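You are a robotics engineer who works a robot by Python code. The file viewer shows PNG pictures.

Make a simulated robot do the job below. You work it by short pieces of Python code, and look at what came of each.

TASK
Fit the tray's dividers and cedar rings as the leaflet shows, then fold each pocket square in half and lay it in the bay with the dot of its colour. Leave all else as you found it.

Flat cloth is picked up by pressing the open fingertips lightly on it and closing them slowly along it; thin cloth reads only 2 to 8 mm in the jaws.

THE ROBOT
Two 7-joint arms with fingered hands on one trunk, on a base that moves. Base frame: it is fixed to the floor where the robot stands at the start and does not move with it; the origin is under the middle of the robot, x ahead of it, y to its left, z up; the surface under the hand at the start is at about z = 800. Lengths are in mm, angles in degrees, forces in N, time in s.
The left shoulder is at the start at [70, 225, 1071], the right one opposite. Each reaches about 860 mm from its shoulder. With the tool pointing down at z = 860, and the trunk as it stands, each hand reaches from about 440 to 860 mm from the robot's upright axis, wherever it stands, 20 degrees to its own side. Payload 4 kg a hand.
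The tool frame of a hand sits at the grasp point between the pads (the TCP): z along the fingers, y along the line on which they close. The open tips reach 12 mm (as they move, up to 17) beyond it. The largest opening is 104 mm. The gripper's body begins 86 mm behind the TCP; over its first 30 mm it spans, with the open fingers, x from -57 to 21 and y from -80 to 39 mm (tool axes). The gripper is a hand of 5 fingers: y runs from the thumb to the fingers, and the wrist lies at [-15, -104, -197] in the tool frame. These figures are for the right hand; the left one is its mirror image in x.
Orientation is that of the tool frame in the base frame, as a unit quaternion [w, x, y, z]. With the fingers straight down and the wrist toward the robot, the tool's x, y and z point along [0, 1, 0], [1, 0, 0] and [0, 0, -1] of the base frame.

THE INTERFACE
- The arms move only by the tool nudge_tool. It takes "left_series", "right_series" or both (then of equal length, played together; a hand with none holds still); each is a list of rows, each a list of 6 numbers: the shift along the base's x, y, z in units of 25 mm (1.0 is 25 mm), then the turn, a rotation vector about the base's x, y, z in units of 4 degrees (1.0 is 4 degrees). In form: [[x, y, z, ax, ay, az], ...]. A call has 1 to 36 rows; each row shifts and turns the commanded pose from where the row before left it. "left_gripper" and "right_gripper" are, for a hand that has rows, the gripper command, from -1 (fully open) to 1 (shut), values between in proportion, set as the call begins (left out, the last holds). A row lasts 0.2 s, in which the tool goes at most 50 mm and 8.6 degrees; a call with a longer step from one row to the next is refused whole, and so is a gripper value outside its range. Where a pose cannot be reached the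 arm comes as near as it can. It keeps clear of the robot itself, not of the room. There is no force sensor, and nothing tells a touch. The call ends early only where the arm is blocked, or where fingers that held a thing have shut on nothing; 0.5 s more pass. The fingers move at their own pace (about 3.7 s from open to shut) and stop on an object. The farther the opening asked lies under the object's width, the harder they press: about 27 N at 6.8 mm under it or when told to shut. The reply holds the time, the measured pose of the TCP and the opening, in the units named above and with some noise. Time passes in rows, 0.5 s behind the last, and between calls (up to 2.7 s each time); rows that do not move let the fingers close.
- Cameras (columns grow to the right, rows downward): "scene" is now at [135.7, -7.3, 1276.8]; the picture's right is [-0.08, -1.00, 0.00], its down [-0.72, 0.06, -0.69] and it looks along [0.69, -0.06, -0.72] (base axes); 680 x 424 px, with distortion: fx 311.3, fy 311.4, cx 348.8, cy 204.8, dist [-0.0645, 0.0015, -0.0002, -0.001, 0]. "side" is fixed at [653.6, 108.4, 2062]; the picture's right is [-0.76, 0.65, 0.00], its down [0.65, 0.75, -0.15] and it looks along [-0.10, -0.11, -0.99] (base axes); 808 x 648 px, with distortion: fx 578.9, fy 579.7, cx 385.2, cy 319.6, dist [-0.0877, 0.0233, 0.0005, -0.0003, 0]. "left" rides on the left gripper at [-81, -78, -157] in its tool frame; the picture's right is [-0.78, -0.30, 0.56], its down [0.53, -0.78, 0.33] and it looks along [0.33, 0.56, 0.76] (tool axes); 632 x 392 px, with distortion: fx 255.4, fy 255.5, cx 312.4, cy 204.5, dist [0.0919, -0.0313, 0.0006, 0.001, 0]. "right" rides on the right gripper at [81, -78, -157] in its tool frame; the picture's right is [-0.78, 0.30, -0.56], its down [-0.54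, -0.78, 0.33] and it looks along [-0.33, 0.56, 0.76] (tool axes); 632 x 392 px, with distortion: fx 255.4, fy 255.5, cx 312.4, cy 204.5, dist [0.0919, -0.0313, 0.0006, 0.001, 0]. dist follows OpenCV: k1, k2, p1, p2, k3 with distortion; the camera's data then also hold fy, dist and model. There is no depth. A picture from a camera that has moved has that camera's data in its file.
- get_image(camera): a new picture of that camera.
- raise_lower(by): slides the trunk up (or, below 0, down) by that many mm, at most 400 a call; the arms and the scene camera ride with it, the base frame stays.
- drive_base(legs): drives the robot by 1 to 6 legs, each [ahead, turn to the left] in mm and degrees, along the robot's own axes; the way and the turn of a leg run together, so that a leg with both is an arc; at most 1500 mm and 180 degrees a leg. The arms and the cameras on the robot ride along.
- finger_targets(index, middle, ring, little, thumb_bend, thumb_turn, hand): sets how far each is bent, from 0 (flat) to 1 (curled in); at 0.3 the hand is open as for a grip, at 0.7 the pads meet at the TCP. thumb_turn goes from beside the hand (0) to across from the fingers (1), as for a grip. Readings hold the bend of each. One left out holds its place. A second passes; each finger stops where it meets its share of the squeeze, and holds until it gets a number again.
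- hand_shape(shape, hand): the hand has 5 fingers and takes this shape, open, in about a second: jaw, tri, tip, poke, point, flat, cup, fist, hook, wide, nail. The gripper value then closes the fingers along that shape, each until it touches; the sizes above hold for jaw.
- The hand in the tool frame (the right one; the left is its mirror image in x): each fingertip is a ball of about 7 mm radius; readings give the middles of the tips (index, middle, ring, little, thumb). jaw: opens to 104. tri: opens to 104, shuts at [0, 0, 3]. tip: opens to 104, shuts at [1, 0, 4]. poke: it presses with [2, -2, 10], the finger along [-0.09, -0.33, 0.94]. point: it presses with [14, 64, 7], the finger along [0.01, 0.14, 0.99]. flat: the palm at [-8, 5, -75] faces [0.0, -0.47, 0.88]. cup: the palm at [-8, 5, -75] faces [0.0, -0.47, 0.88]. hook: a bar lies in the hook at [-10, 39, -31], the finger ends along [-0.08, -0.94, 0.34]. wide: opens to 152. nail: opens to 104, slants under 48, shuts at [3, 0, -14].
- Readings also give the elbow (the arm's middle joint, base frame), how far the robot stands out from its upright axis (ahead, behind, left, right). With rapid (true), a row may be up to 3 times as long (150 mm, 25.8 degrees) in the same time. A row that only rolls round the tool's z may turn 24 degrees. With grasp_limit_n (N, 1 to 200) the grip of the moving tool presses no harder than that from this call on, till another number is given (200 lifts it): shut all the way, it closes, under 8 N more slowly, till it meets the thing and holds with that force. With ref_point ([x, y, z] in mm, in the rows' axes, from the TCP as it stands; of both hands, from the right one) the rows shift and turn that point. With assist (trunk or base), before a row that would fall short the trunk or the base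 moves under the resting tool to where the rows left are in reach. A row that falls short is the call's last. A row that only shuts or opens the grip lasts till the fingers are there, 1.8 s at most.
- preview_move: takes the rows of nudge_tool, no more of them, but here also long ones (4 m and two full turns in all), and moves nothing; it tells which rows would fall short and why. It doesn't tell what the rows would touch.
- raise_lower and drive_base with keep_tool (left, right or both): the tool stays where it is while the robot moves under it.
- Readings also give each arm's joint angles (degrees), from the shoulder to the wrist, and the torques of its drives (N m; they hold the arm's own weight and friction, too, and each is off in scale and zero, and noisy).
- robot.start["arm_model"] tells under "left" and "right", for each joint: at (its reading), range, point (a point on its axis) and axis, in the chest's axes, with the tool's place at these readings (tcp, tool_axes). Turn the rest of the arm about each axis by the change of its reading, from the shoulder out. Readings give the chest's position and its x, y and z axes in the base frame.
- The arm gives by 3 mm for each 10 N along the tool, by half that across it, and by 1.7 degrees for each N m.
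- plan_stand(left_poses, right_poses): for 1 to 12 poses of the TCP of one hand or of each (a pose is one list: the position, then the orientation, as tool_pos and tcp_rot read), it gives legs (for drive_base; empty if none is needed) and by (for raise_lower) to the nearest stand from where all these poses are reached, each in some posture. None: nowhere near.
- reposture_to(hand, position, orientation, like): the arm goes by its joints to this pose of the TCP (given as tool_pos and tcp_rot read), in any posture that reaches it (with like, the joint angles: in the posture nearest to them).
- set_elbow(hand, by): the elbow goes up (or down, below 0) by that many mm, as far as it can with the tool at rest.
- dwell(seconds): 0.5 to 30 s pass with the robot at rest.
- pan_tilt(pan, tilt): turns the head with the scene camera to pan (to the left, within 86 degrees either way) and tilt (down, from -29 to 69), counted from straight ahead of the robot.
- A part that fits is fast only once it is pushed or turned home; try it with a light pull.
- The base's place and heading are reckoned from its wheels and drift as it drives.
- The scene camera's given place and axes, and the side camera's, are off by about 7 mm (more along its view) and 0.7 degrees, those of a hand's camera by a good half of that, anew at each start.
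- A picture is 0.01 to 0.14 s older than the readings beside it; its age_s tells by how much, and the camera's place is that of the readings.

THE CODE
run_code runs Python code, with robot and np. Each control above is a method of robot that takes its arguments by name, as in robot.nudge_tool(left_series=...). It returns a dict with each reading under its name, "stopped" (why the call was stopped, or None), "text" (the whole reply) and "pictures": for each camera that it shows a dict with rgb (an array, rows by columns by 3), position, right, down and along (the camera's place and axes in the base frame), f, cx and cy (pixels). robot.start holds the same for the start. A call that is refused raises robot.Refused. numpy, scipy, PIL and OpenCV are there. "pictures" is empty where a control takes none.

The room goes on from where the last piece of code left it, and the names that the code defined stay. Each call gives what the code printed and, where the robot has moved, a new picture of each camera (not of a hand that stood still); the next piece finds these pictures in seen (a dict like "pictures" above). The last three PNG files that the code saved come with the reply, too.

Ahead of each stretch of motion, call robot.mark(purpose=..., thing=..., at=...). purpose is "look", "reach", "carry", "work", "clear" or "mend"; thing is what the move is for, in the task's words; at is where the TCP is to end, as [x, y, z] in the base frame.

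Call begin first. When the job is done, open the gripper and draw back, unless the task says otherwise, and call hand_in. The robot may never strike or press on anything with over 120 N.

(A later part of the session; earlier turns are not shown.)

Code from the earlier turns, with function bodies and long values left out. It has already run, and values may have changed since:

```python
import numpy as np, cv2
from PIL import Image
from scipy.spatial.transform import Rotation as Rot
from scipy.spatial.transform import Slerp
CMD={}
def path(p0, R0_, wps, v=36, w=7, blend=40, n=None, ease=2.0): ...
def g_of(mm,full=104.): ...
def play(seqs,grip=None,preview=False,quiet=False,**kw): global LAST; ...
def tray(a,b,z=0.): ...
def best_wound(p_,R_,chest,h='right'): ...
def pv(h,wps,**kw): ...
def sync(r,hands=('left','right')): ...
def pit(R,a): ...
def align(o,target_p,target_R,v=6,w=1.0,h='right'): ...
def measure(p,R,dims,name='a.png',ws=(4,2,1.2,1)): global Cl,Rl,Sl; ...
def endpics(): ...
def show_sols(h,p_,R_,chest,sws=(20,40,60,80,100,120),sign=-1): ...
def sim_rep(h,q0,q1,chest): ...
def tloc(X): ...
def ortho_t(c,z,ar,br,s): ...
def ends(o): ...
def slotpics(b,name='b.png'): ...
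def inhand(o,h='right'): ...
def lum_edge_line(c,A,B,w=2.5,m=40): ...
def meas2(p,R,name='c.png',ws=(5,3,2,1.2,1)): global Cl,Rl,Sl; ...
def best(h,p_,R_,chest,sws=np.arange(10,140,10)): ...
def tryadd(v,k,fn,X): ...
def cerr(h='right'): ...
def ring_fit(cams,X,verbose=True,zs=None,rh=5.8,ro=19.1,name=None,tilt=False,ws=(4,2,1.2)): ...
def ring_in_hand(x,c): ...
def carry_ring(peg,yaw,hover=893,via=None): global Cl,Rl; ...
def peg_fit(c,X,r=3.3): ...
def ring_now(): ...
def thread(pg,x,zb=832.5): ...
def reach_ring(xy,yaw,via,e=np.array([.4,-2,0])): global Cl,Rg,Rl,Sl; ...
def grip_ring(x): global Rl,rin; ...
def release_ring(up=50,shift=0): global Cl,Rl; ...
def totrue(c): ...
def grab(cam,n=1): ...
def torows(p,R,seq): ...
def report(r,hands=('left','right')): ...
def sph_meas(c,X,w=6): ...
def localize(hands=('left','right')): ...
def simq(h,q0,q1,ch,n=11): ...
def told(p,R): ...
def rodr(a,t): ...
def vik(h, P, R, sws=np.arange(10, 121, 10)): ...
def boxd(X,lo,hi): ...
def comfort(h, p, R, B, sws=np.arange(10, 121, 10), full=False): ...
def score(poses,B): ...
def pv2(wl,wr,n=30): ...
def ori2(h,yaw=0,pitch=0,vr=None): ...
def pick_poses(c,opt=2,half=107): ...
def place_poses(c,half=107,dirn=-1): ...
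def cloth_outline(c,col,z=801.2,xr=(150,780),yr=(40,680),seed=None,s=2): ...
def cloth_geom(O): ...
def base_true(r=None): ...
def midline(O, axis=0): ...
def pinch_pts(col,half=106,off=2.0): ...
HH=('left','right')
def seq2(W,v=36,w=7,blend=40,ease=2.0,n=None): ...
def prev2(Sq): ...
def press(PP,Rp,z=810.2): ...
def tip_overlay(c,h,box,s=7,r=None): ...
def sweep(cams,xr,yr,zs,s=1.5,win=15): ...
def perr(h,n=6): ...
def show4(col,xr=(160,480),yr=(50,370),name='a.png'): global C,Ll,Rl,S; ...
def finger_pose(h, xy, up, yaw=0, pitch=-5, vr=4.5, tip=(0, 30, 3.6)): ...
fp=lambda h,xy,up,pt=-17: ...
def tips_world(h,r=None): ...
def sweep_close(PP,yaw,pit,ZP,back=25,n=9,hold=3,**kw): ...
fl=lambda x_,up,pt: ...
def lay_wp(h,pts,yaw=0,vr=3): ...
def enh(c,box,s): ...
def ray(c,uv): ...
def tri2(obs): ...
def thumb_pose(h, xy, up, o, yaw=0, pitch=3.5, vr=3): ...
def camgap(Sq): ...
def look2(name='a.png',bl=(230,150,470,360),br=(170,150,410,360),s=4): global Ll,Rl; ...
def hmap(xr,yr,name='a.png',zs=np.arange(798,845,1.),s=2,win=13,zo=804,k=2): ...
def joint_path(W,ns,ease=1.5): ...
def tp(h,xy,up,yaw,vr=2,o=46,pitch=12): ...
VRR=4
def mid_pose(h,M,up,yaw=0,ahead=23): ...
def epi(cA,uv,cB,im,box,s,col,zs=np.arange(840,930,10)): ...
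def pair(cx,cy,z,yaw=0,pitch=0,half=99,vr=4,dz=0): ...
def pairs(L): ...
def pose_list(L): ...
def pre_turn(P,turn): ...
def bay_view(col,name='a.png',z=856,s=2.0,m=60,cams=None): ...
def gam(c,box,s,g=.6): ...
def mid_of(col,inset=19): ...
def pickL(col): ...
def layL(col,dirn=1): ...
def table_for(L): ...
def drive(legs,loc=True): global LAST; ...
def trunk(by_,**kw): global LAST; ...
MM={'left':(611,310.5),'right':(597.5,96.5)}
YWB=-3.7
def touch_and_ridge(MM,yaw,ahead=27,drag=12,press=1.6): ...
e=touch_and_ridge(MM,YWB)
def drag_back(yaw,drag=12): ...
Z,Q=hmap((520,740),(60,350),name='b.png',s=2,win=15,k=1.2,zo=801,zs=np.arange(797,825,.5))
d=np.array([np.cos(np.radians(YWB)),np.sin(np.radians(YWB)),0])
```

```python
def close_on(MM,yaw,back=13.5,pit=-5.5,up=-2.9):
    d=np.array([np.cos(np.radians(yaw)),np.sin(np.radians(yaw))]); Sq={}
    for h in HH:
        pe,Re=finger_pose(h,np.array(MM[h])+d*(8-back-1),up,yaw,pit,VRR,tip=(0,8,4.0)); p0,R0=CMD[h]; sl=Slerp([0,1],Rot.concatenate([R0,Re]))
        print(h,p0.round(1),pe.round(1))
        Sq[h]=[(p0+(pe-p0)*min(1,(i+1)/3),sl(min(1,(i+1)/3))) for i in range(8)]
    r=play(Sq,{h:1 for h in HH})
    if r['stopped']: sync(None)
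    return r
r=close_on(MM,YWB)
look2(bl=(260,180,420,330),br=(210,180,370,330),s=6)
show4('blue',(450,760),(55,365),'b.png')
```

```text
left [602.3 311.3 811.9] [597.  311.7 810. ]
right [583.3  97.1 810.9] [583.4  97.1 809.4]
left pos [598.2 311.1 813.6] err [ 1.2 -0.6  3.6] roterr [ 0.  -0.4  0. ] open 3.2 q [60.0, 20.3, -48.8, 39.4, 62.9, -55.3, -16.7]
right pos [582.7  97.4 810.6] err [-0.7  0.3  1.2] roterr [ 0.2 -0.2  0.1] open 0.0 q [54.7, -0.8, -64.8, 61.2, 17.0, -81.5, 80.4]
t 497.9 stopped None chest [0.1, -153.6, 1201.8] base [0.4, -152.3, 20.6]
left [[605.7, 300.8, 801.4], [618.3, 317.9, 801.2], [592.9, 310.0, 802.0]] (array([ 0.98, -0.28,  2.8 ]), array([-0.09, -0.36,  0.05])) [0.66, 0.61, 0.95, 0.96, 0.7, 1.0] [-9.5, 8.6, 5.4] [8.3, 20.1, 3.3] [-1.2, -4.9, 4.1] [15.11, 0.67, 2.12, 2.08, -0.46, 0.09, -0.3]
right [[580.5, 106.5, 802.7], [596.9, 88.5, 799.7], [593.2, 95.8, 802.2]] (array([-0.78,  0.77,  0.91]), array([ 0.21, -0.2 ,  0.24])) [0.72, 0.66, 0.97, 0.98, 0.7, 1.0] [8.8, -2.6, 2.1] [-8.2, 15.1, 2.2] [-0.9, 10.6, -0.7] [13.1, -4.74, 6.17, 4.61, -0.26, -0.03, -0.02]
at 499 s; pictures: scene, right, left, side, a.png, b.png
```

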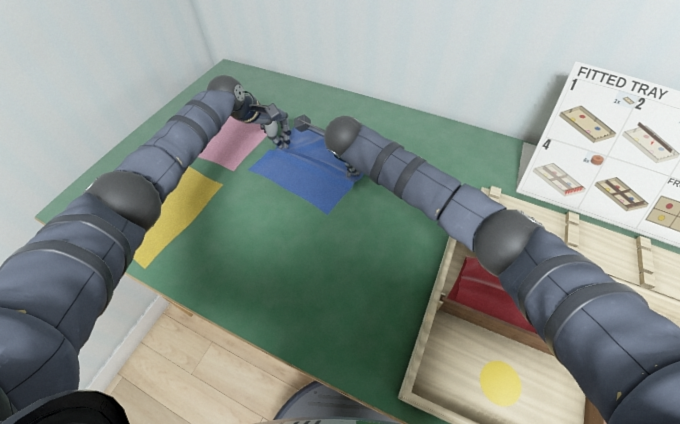

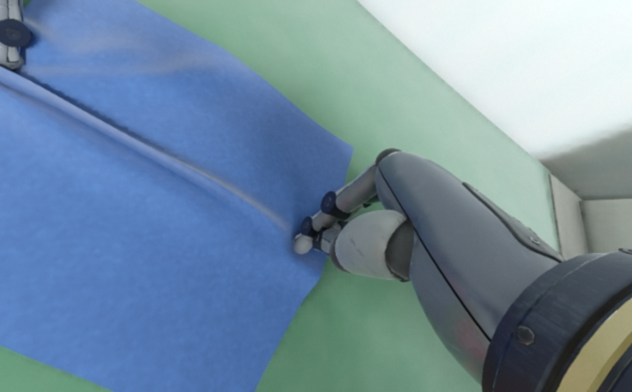

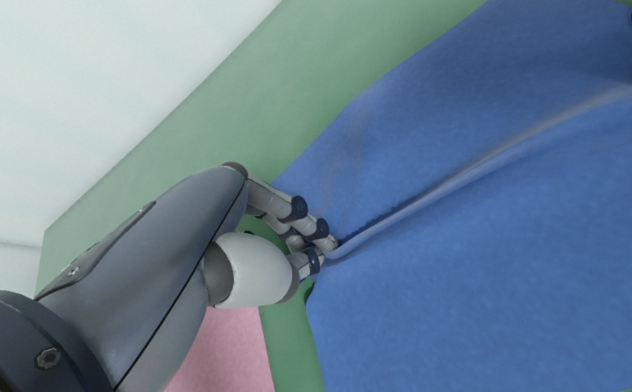

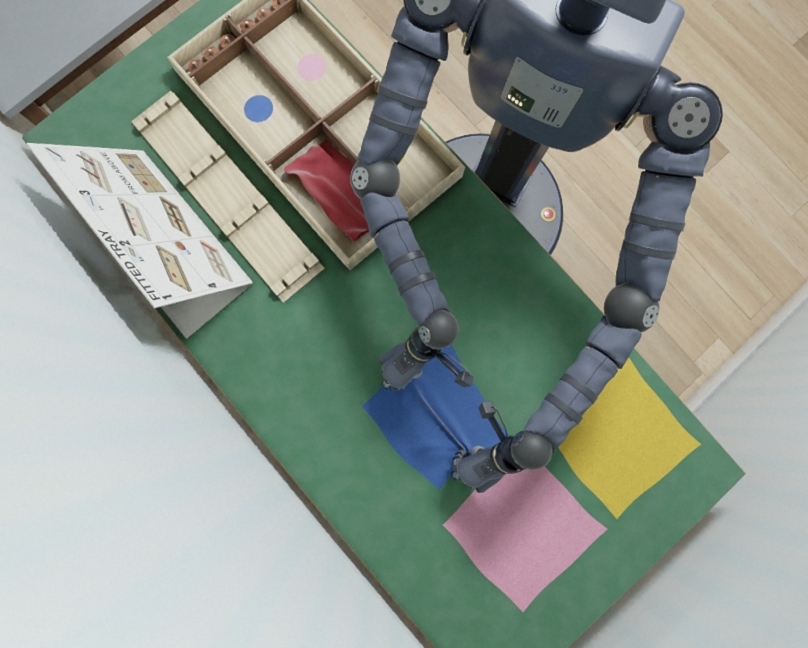

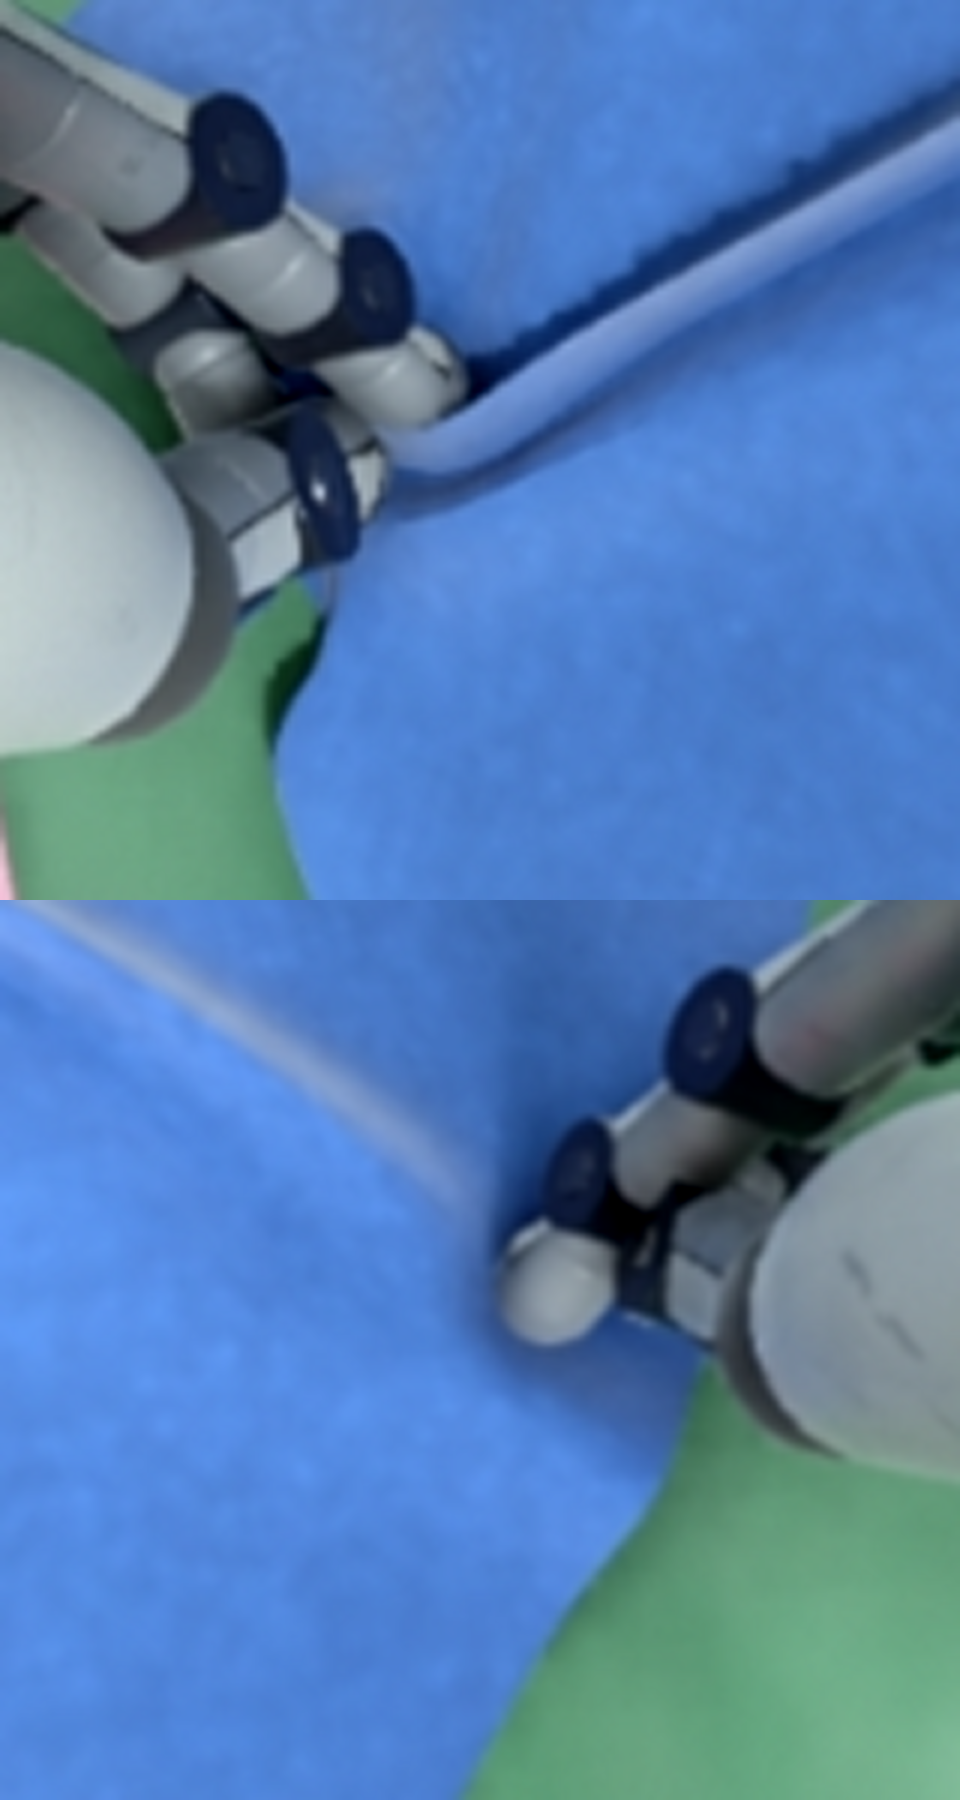

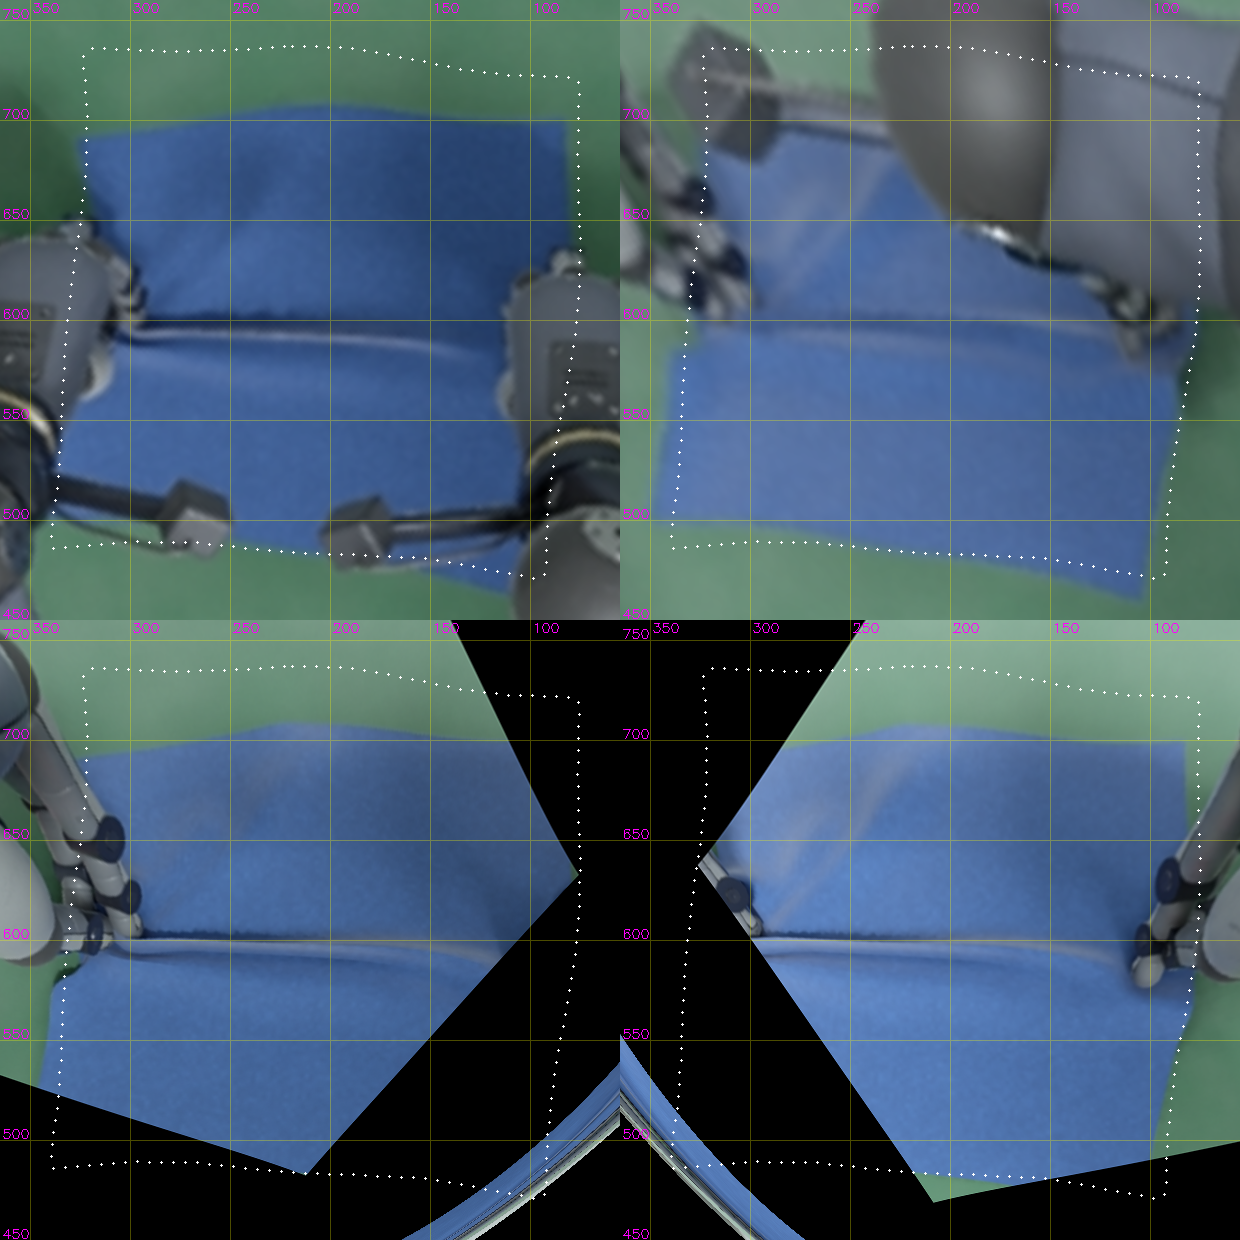

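```python
robot.mark(purpose='mend',thing='blue pocket square',at=[582,100,812])
pR,RR=finger_pose('right',(604,100),9,YWB,-2.5,0,tip=(0,22,4.0))
p0=CMD['right'][0]
r=play({'right':path(*CMD['right'],[(p0+[0,0,16],None)],v=9,ease=1),'left':path(*CMD['left'],[(CMD['left'][0]+[0,0,2.5],None)],v=9,ease=1)})
r=play({'right':path(*CMD['right'],[(pR+[0,0,3],RR)],v=3,w=2,n=6)},{'right':g_of(30)})
look2(bl=(260,180,420,330),br=(210,180,370,330),s=6)
show4('blue',(450,760),(55,365),'b.png')
```

```text
right pos [582.4  98.  824.7] err [-1.   0.9 -0.7] roterr [ 0.1 -0.1  0.1] open 0.9 q [55.4, -0.5, -64.0, 63.0, 17.5, -83.6, 79.9]
left pos [596.9 311.7 813. ] err [-0.1  0.   0.5] roterr [-0.1  0.1 -0.1] open 0.0 q [59.9, 20.5, -48.9, 39.7, 62.9, -55.7, -16.5]
t 500.4 stopped None chest [0.6, -153.0, 1201.8] base [0.4, -152.2, 20.6]
right pos [581.5 102.  823.7] err [-0.7  0.6 -0.9] roterr [ 0.2  0.2 -0.2] open 29.2 q [60.8, -2.0, -74.2, 59.3, 22.6, -83.9, 84.4]
t 502.1 stopped None chest [0.7, -153.1, 1201.8] base [0.4, -152.2, 20.6]
left [[602.8, 301.9, 801.5], [609.2, 320.1, 803.6], [601.9, 312.9, 803.9]] (array([-0.19,  0.07,  0.65]), array([-0.03, -0.09,  0.02])) [0.67, 0.68, 1.0, 1.0, 0.7, 1.0] [-9.3, 7.1, 4.8] [9.1, 12.0, 0.9] [1.4, 5.1, 0.5] [16.98, 0.26, 2.92, 3.55, -0.07, 0.38, -0.14]
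right [[604.3, 109.3, 811.7], [603.2, 91.5, 812.6], [558.0, 103.7, 813.5]] (array([-0.55,  0.53, -1.23]), array([ 0.17,  0.17, -0.19])) [0.58, 0.59, 0.95, 0.96, 0.59, 1.0] [8.8, 22.5, 4.3] [-9.0, 22.5, 3.3] [0.1, -23.4, 3.3] [14.78, -4.12, 7.02, 3.87, -0.67, -0.11, 0.07]
at 502 s; pictures: scene, right, side, a.png, b.png
```

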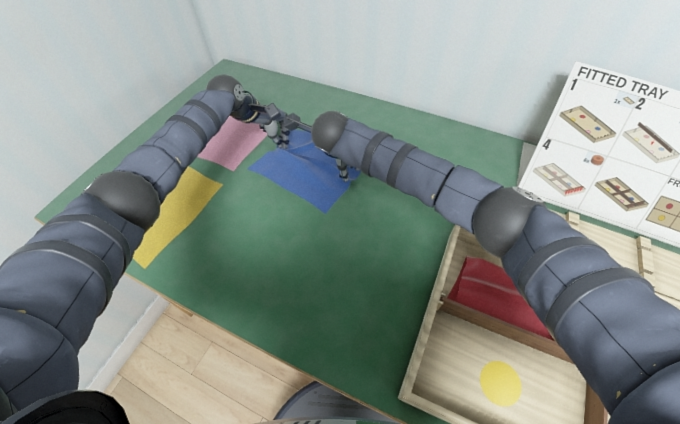

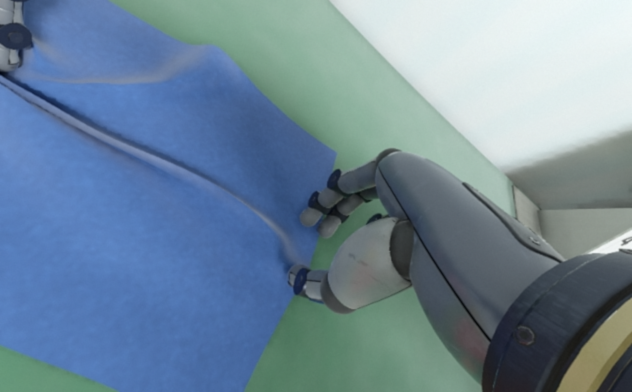

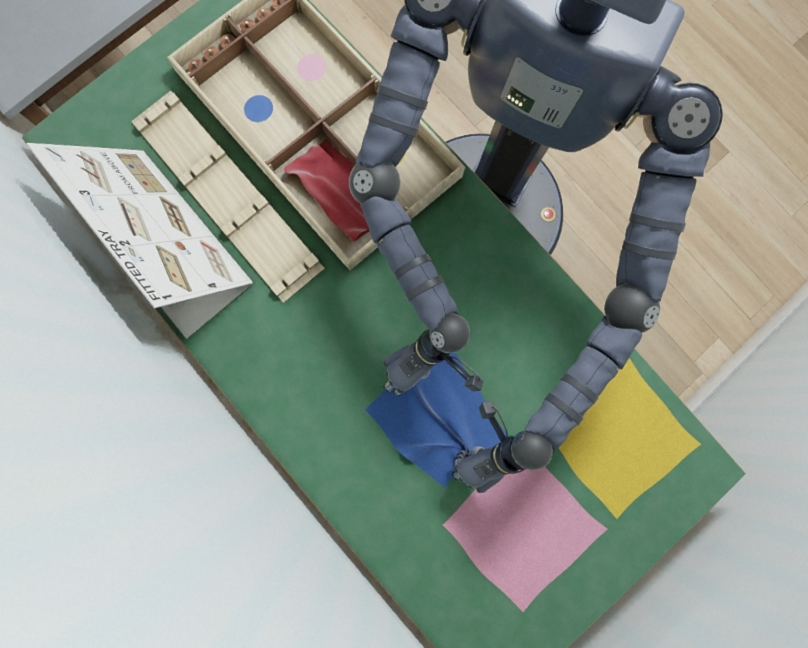

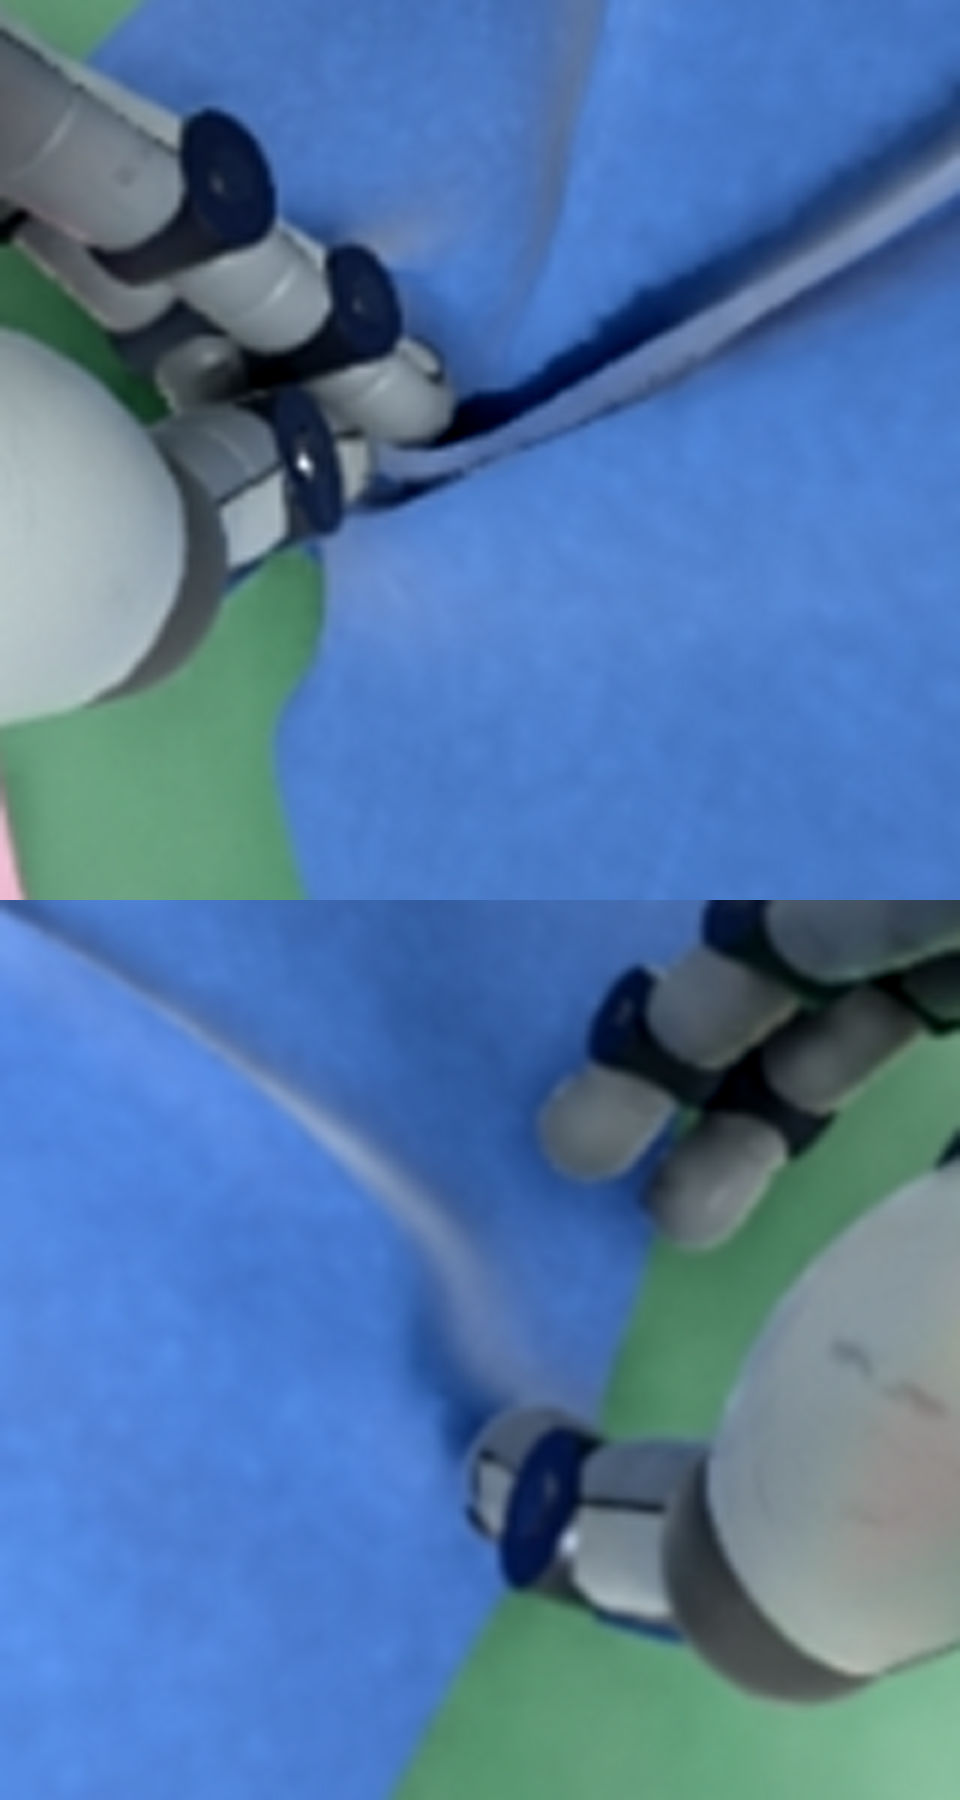

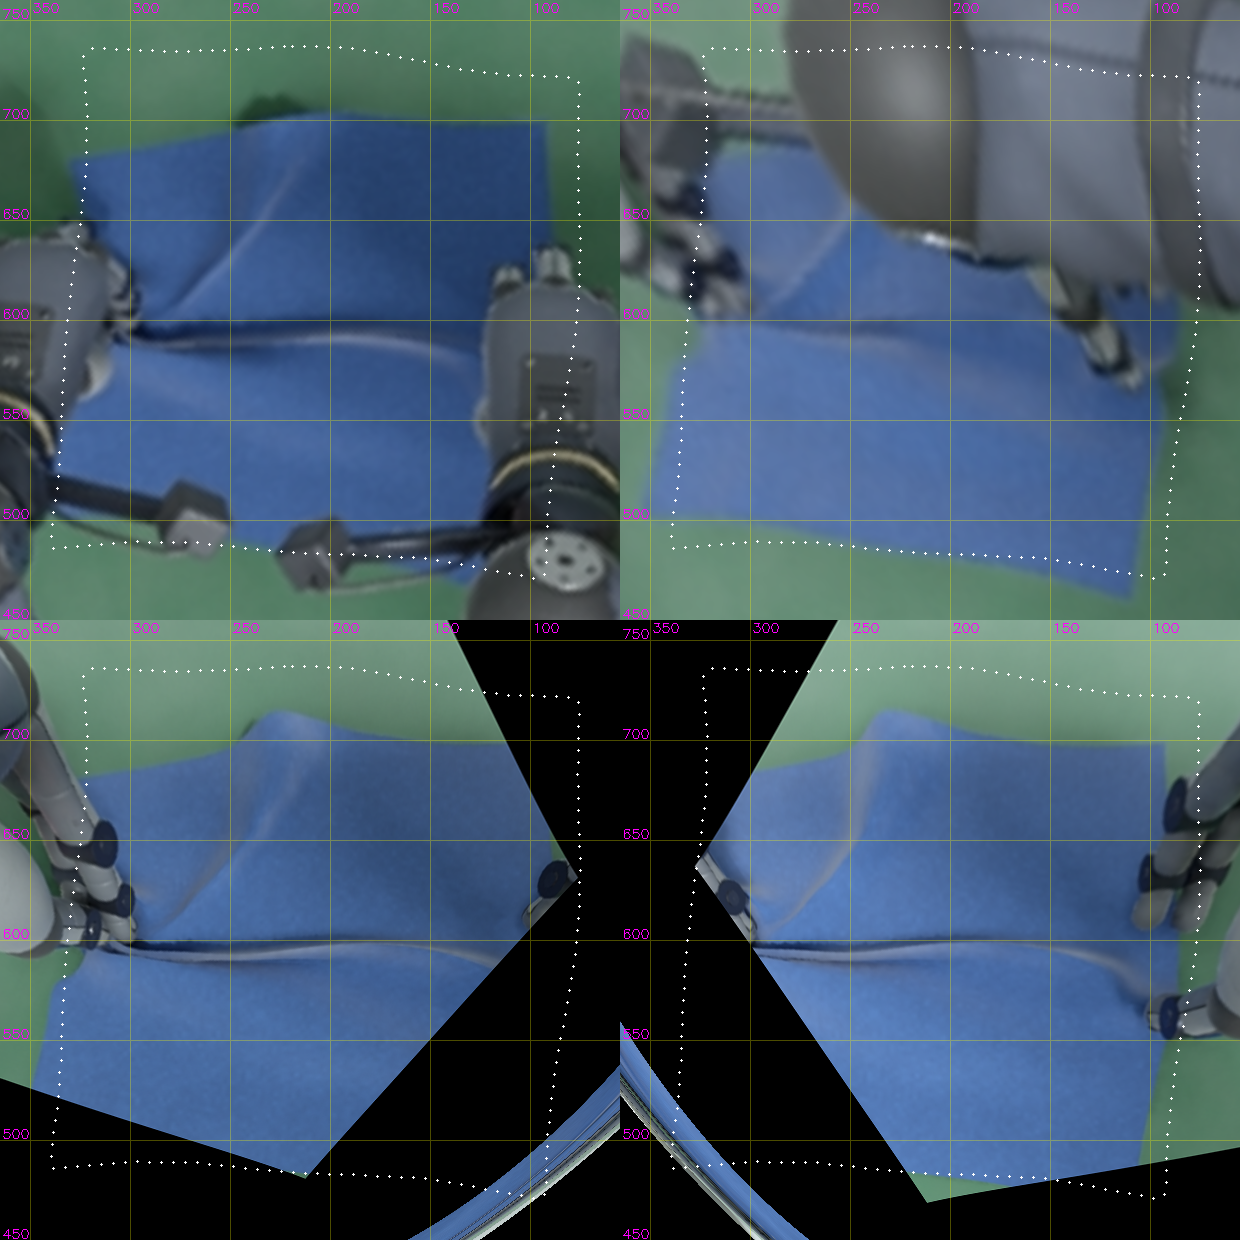

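```python
fp=lambda xy,up:finger_pose('right',xy,up,YWB,-2.5,.5,tip=(0,22,4.0))
s=path(*CMD['right'],[fp((603,107.5),4),fp((603,107.5),-1.9)],v=5,blend=3,ease=1)
s+=path(*s[-1],[fp((583.5,108.7),-1.9)],v=4,ease=1)
print(camgap({'left':[CMD['left']]*len(s),'right':s}))
r=play({'right':s})
Rl=grab('right',8); Ll=grab('left',8); print(tips_world('right'),perr('right'),r['right_fingertips'])
Image.fromarray(np.vstack([enh(Rl,(210,180,370,330),6),enh(Ll,(472,20,632,140),6)])).save('a.png')
show4('blue',(450,760),(55,365),'b.png')
```

```text
[25, 23, 21, 21, 21, 21, 23, 24, 25, 27, 28]
right pos [562.3 111.5 812.3] err [0.6 1.4 1.6] roterr [ 0.1 -0.1 -0. ] open 30.1 q [65.3, -2.1, -86.3, 60.3, 31.2, -81.3, 93.1]
t 504.8 stopped None chest [0.5, -153.1, 1201.4] base [0.4, -152.2, 20.6]
[[583.3, 119.5, 801.5], [584.3, 101.1, 800.8], [538.9, 113.1, 802.0]] (array([0.76, 1.24, 1.29]), array([ 0.22, -0.18, -0.09])) [[9.4, 20.6, 3.4], [-9.0, 22.8, 3.8], [-25.2, -7.8, -54.5], [-36.1, -7.7, -61.3], [0.1, -23.4, 3.3]]
at 505 s; pictures: scene, right, side, a.png, b.png
```

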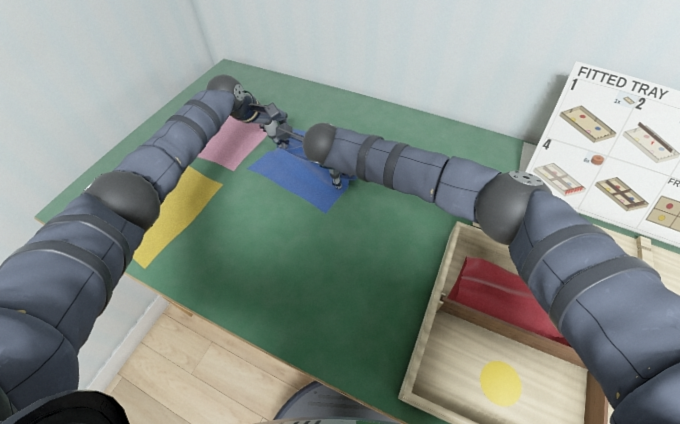

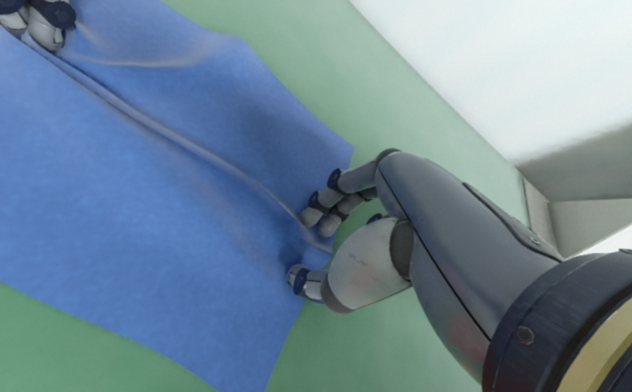

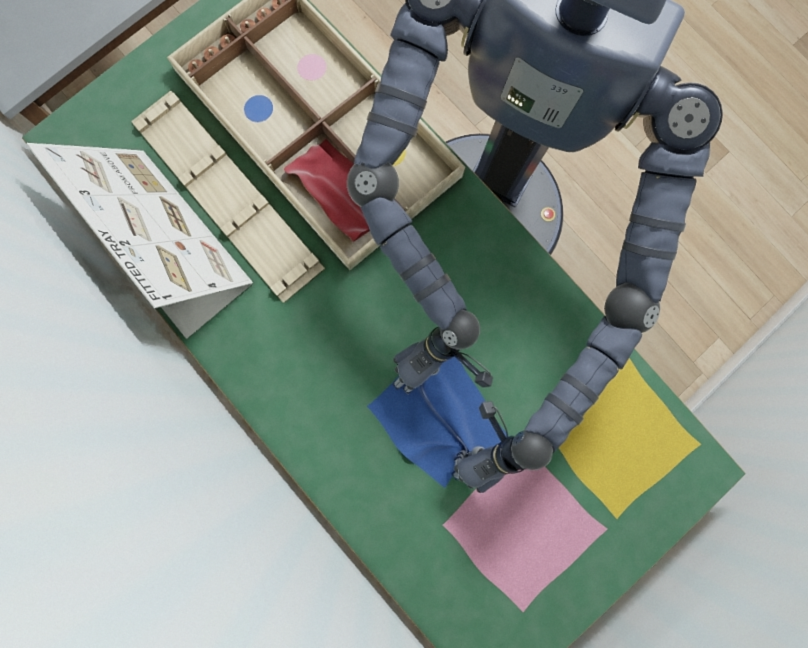

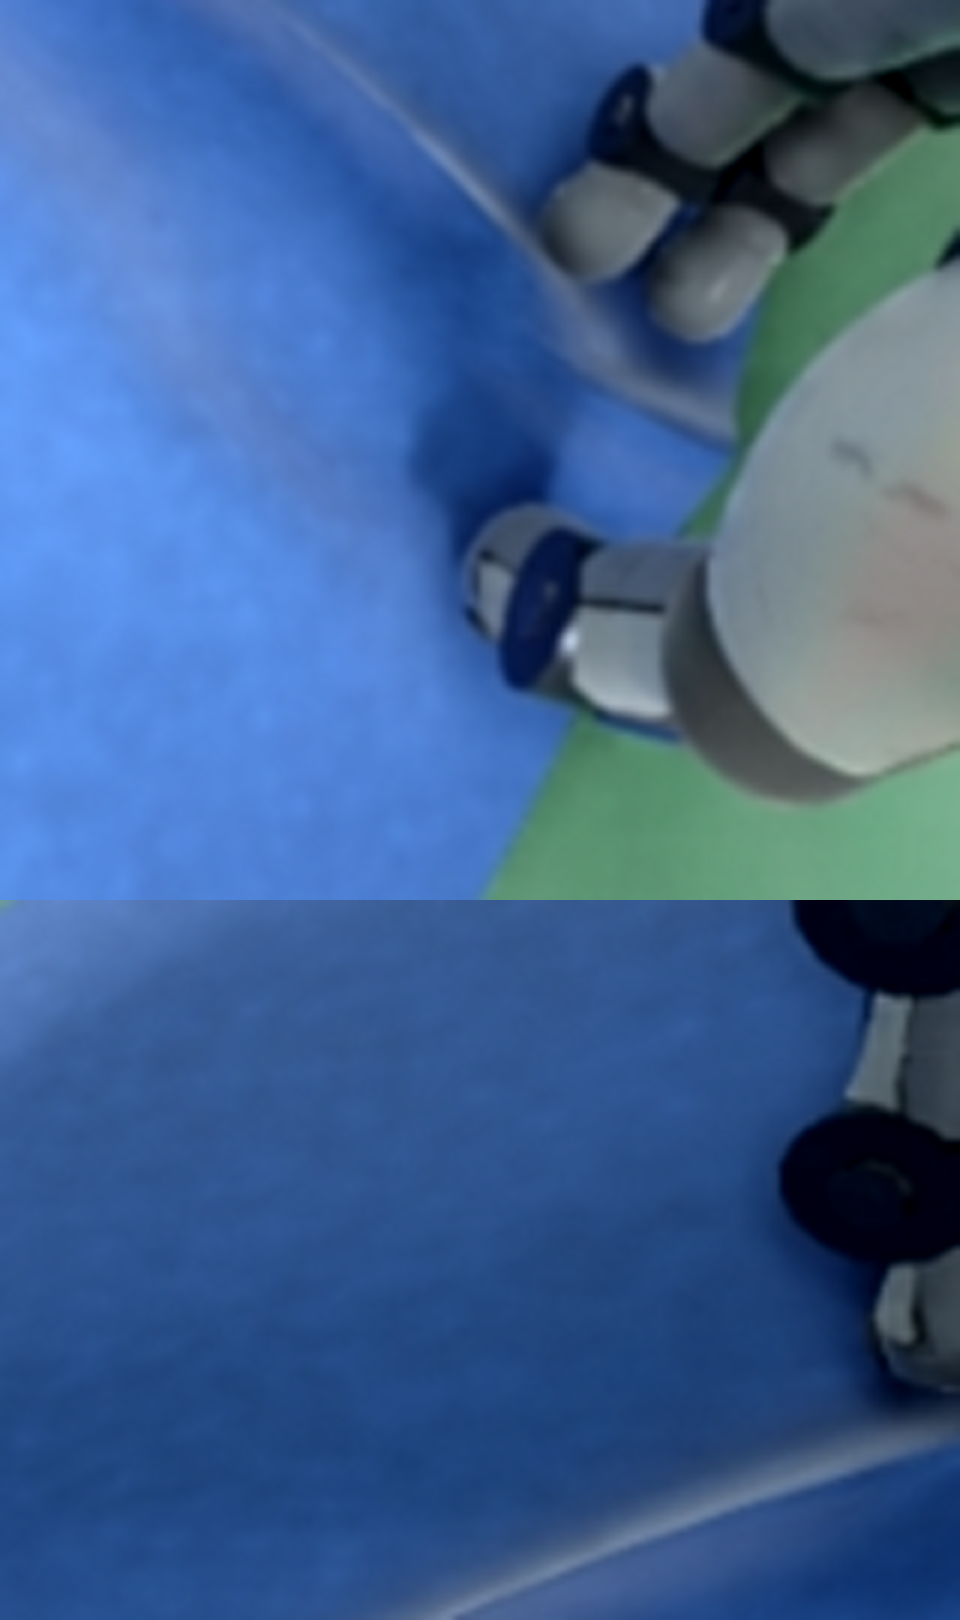

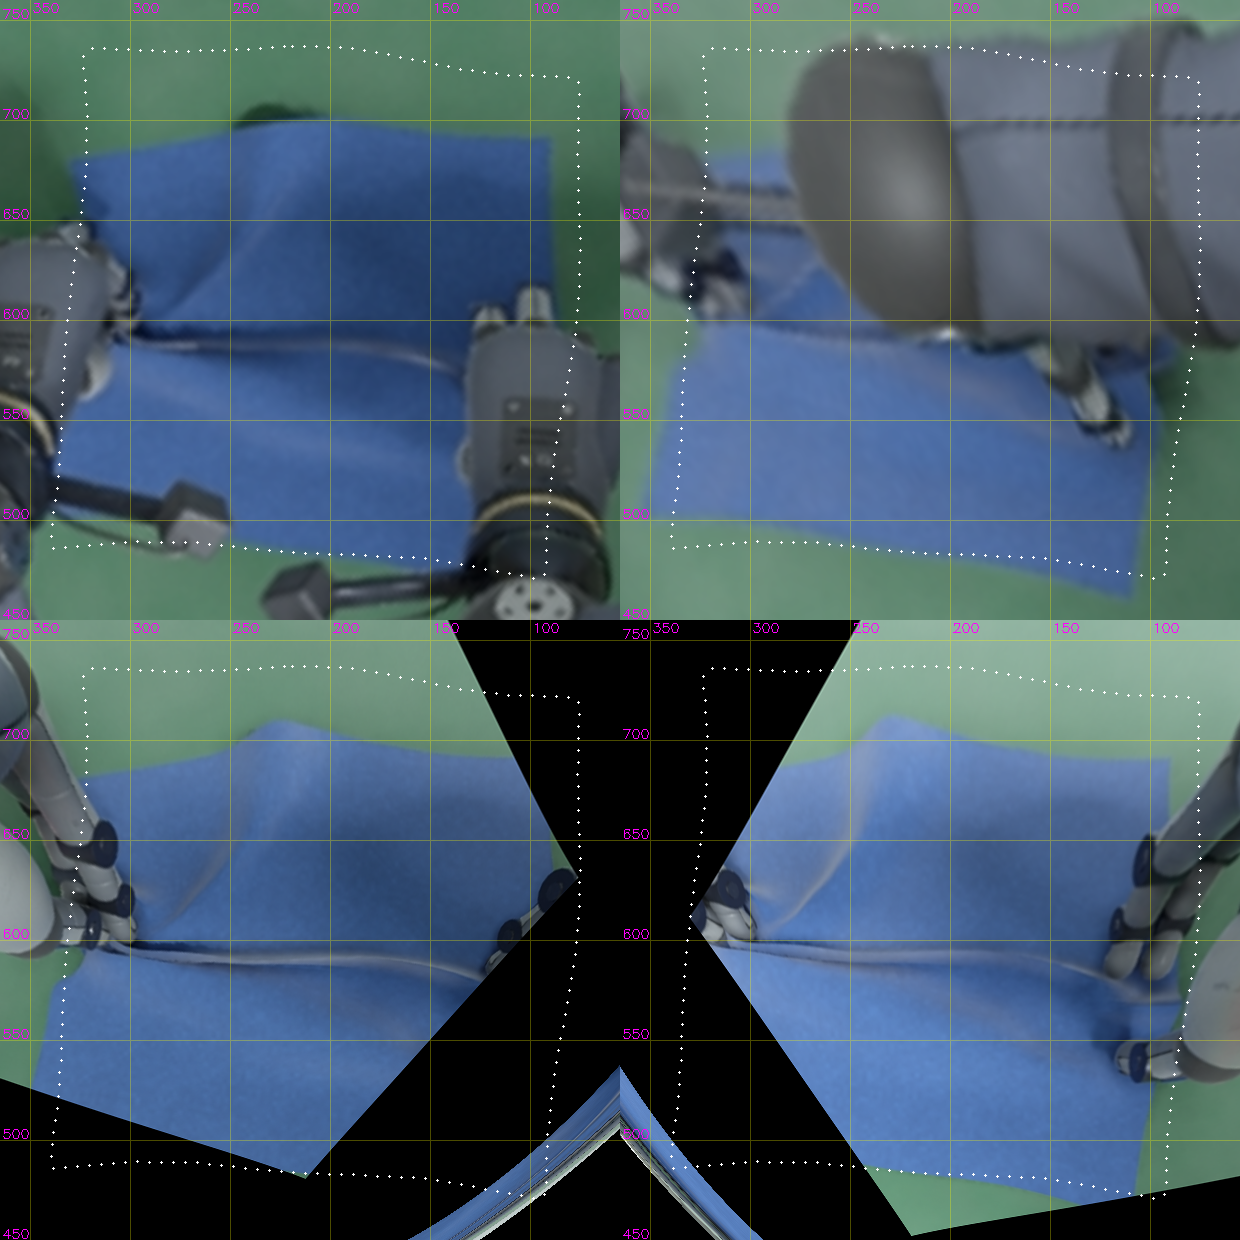

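```python
fq=lambda xy,up,ty=22:finger_pose('right',xy,up,YWB,-.6,.5,tip=(0,ty,4.0))
p0,R0=CMD['right']
s=path(p0,R0,[(p0+[1,0,6],None),fq((600.5,108),4),fq((600.5,108),-2.0)],v=5,blend=3,ease=1)
r=play({'right':s}); print(tips_world('right'),perr('right'))
pe,Re=CMD['right']
r=play({'right':[(pe+np.array([0,0,-1.3])*min(1,(i+1)/2),Re) for i in range(9)]},{'right':1})
if r['stopped']: sync(None,('right',))
Rl=grab('right',8); Ll=grab('left',8); print(tips_world('right'),perr('right'),r['right_fingertips'],r['left_fingertips'])
Image.fromarray(np.vstack([enh(Rl,(210,180,370,330),6),enh(Ll,(260,180,420,330),6)])).save('a.png')
show4('blue',(450,760),(55,365),'b.png')
```

```text
right pos [577.4 110.8 811.4] err [-1.2  1.5  1.6] roterr [ 0.2  0.1 -0.2] open 30.4 q [65.4, -2.7, -86.3, 57.5, 29.9, -79.5, 92.2]
t 506.5 stopped None chest [0.1, -153.1, 1201.5] base [0.4, -152.2, 20.6]
[[599.6, 118.1, 801.0], [598.8, 102.4, 800.5], [554.0, 112.6, 800.4]] (array([-0.89,  1.54,  1.26]), array([ 0.25,  0.11, -0.16]))
right pos [577.7 111.2 812.7] err [-0.9  1.9  4.2] roterr [ 0.4 -0.  -0.2] open 0.0 q [65.5, -2.6, -86.2, 57.6, 29.8, -79.5, 92.3]
t 510.5 stopped None chest [-0.2, -153.3, 1201.4] base [0.4, -152.2, 20.6]
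[[582.3, 122.2, 800.9], [587.0, 102.3, 804.6], [573.4, 109.1, 802.6]] (array([-0.82,  1.89,  3.83]), array([ 0.4 , -0.05, -0.14])) [[11.2, 3.9, 5.2], [-8.3, 9.9, 1.2], [-25.5, -3.7, -66.2], [-36.6, -5.1, -71.2], [-2.4, -4.1, 2.1]] [[-9.3, 7.1, 4.8], [9.1, 12.0, 0.9], [25.3, -5.0, -65.9], [36.9, -6.1, -70.8], [1.4, 5.1, 0.5]]
at 511 s; pictures: scene, right, side, a.png, b.png
```

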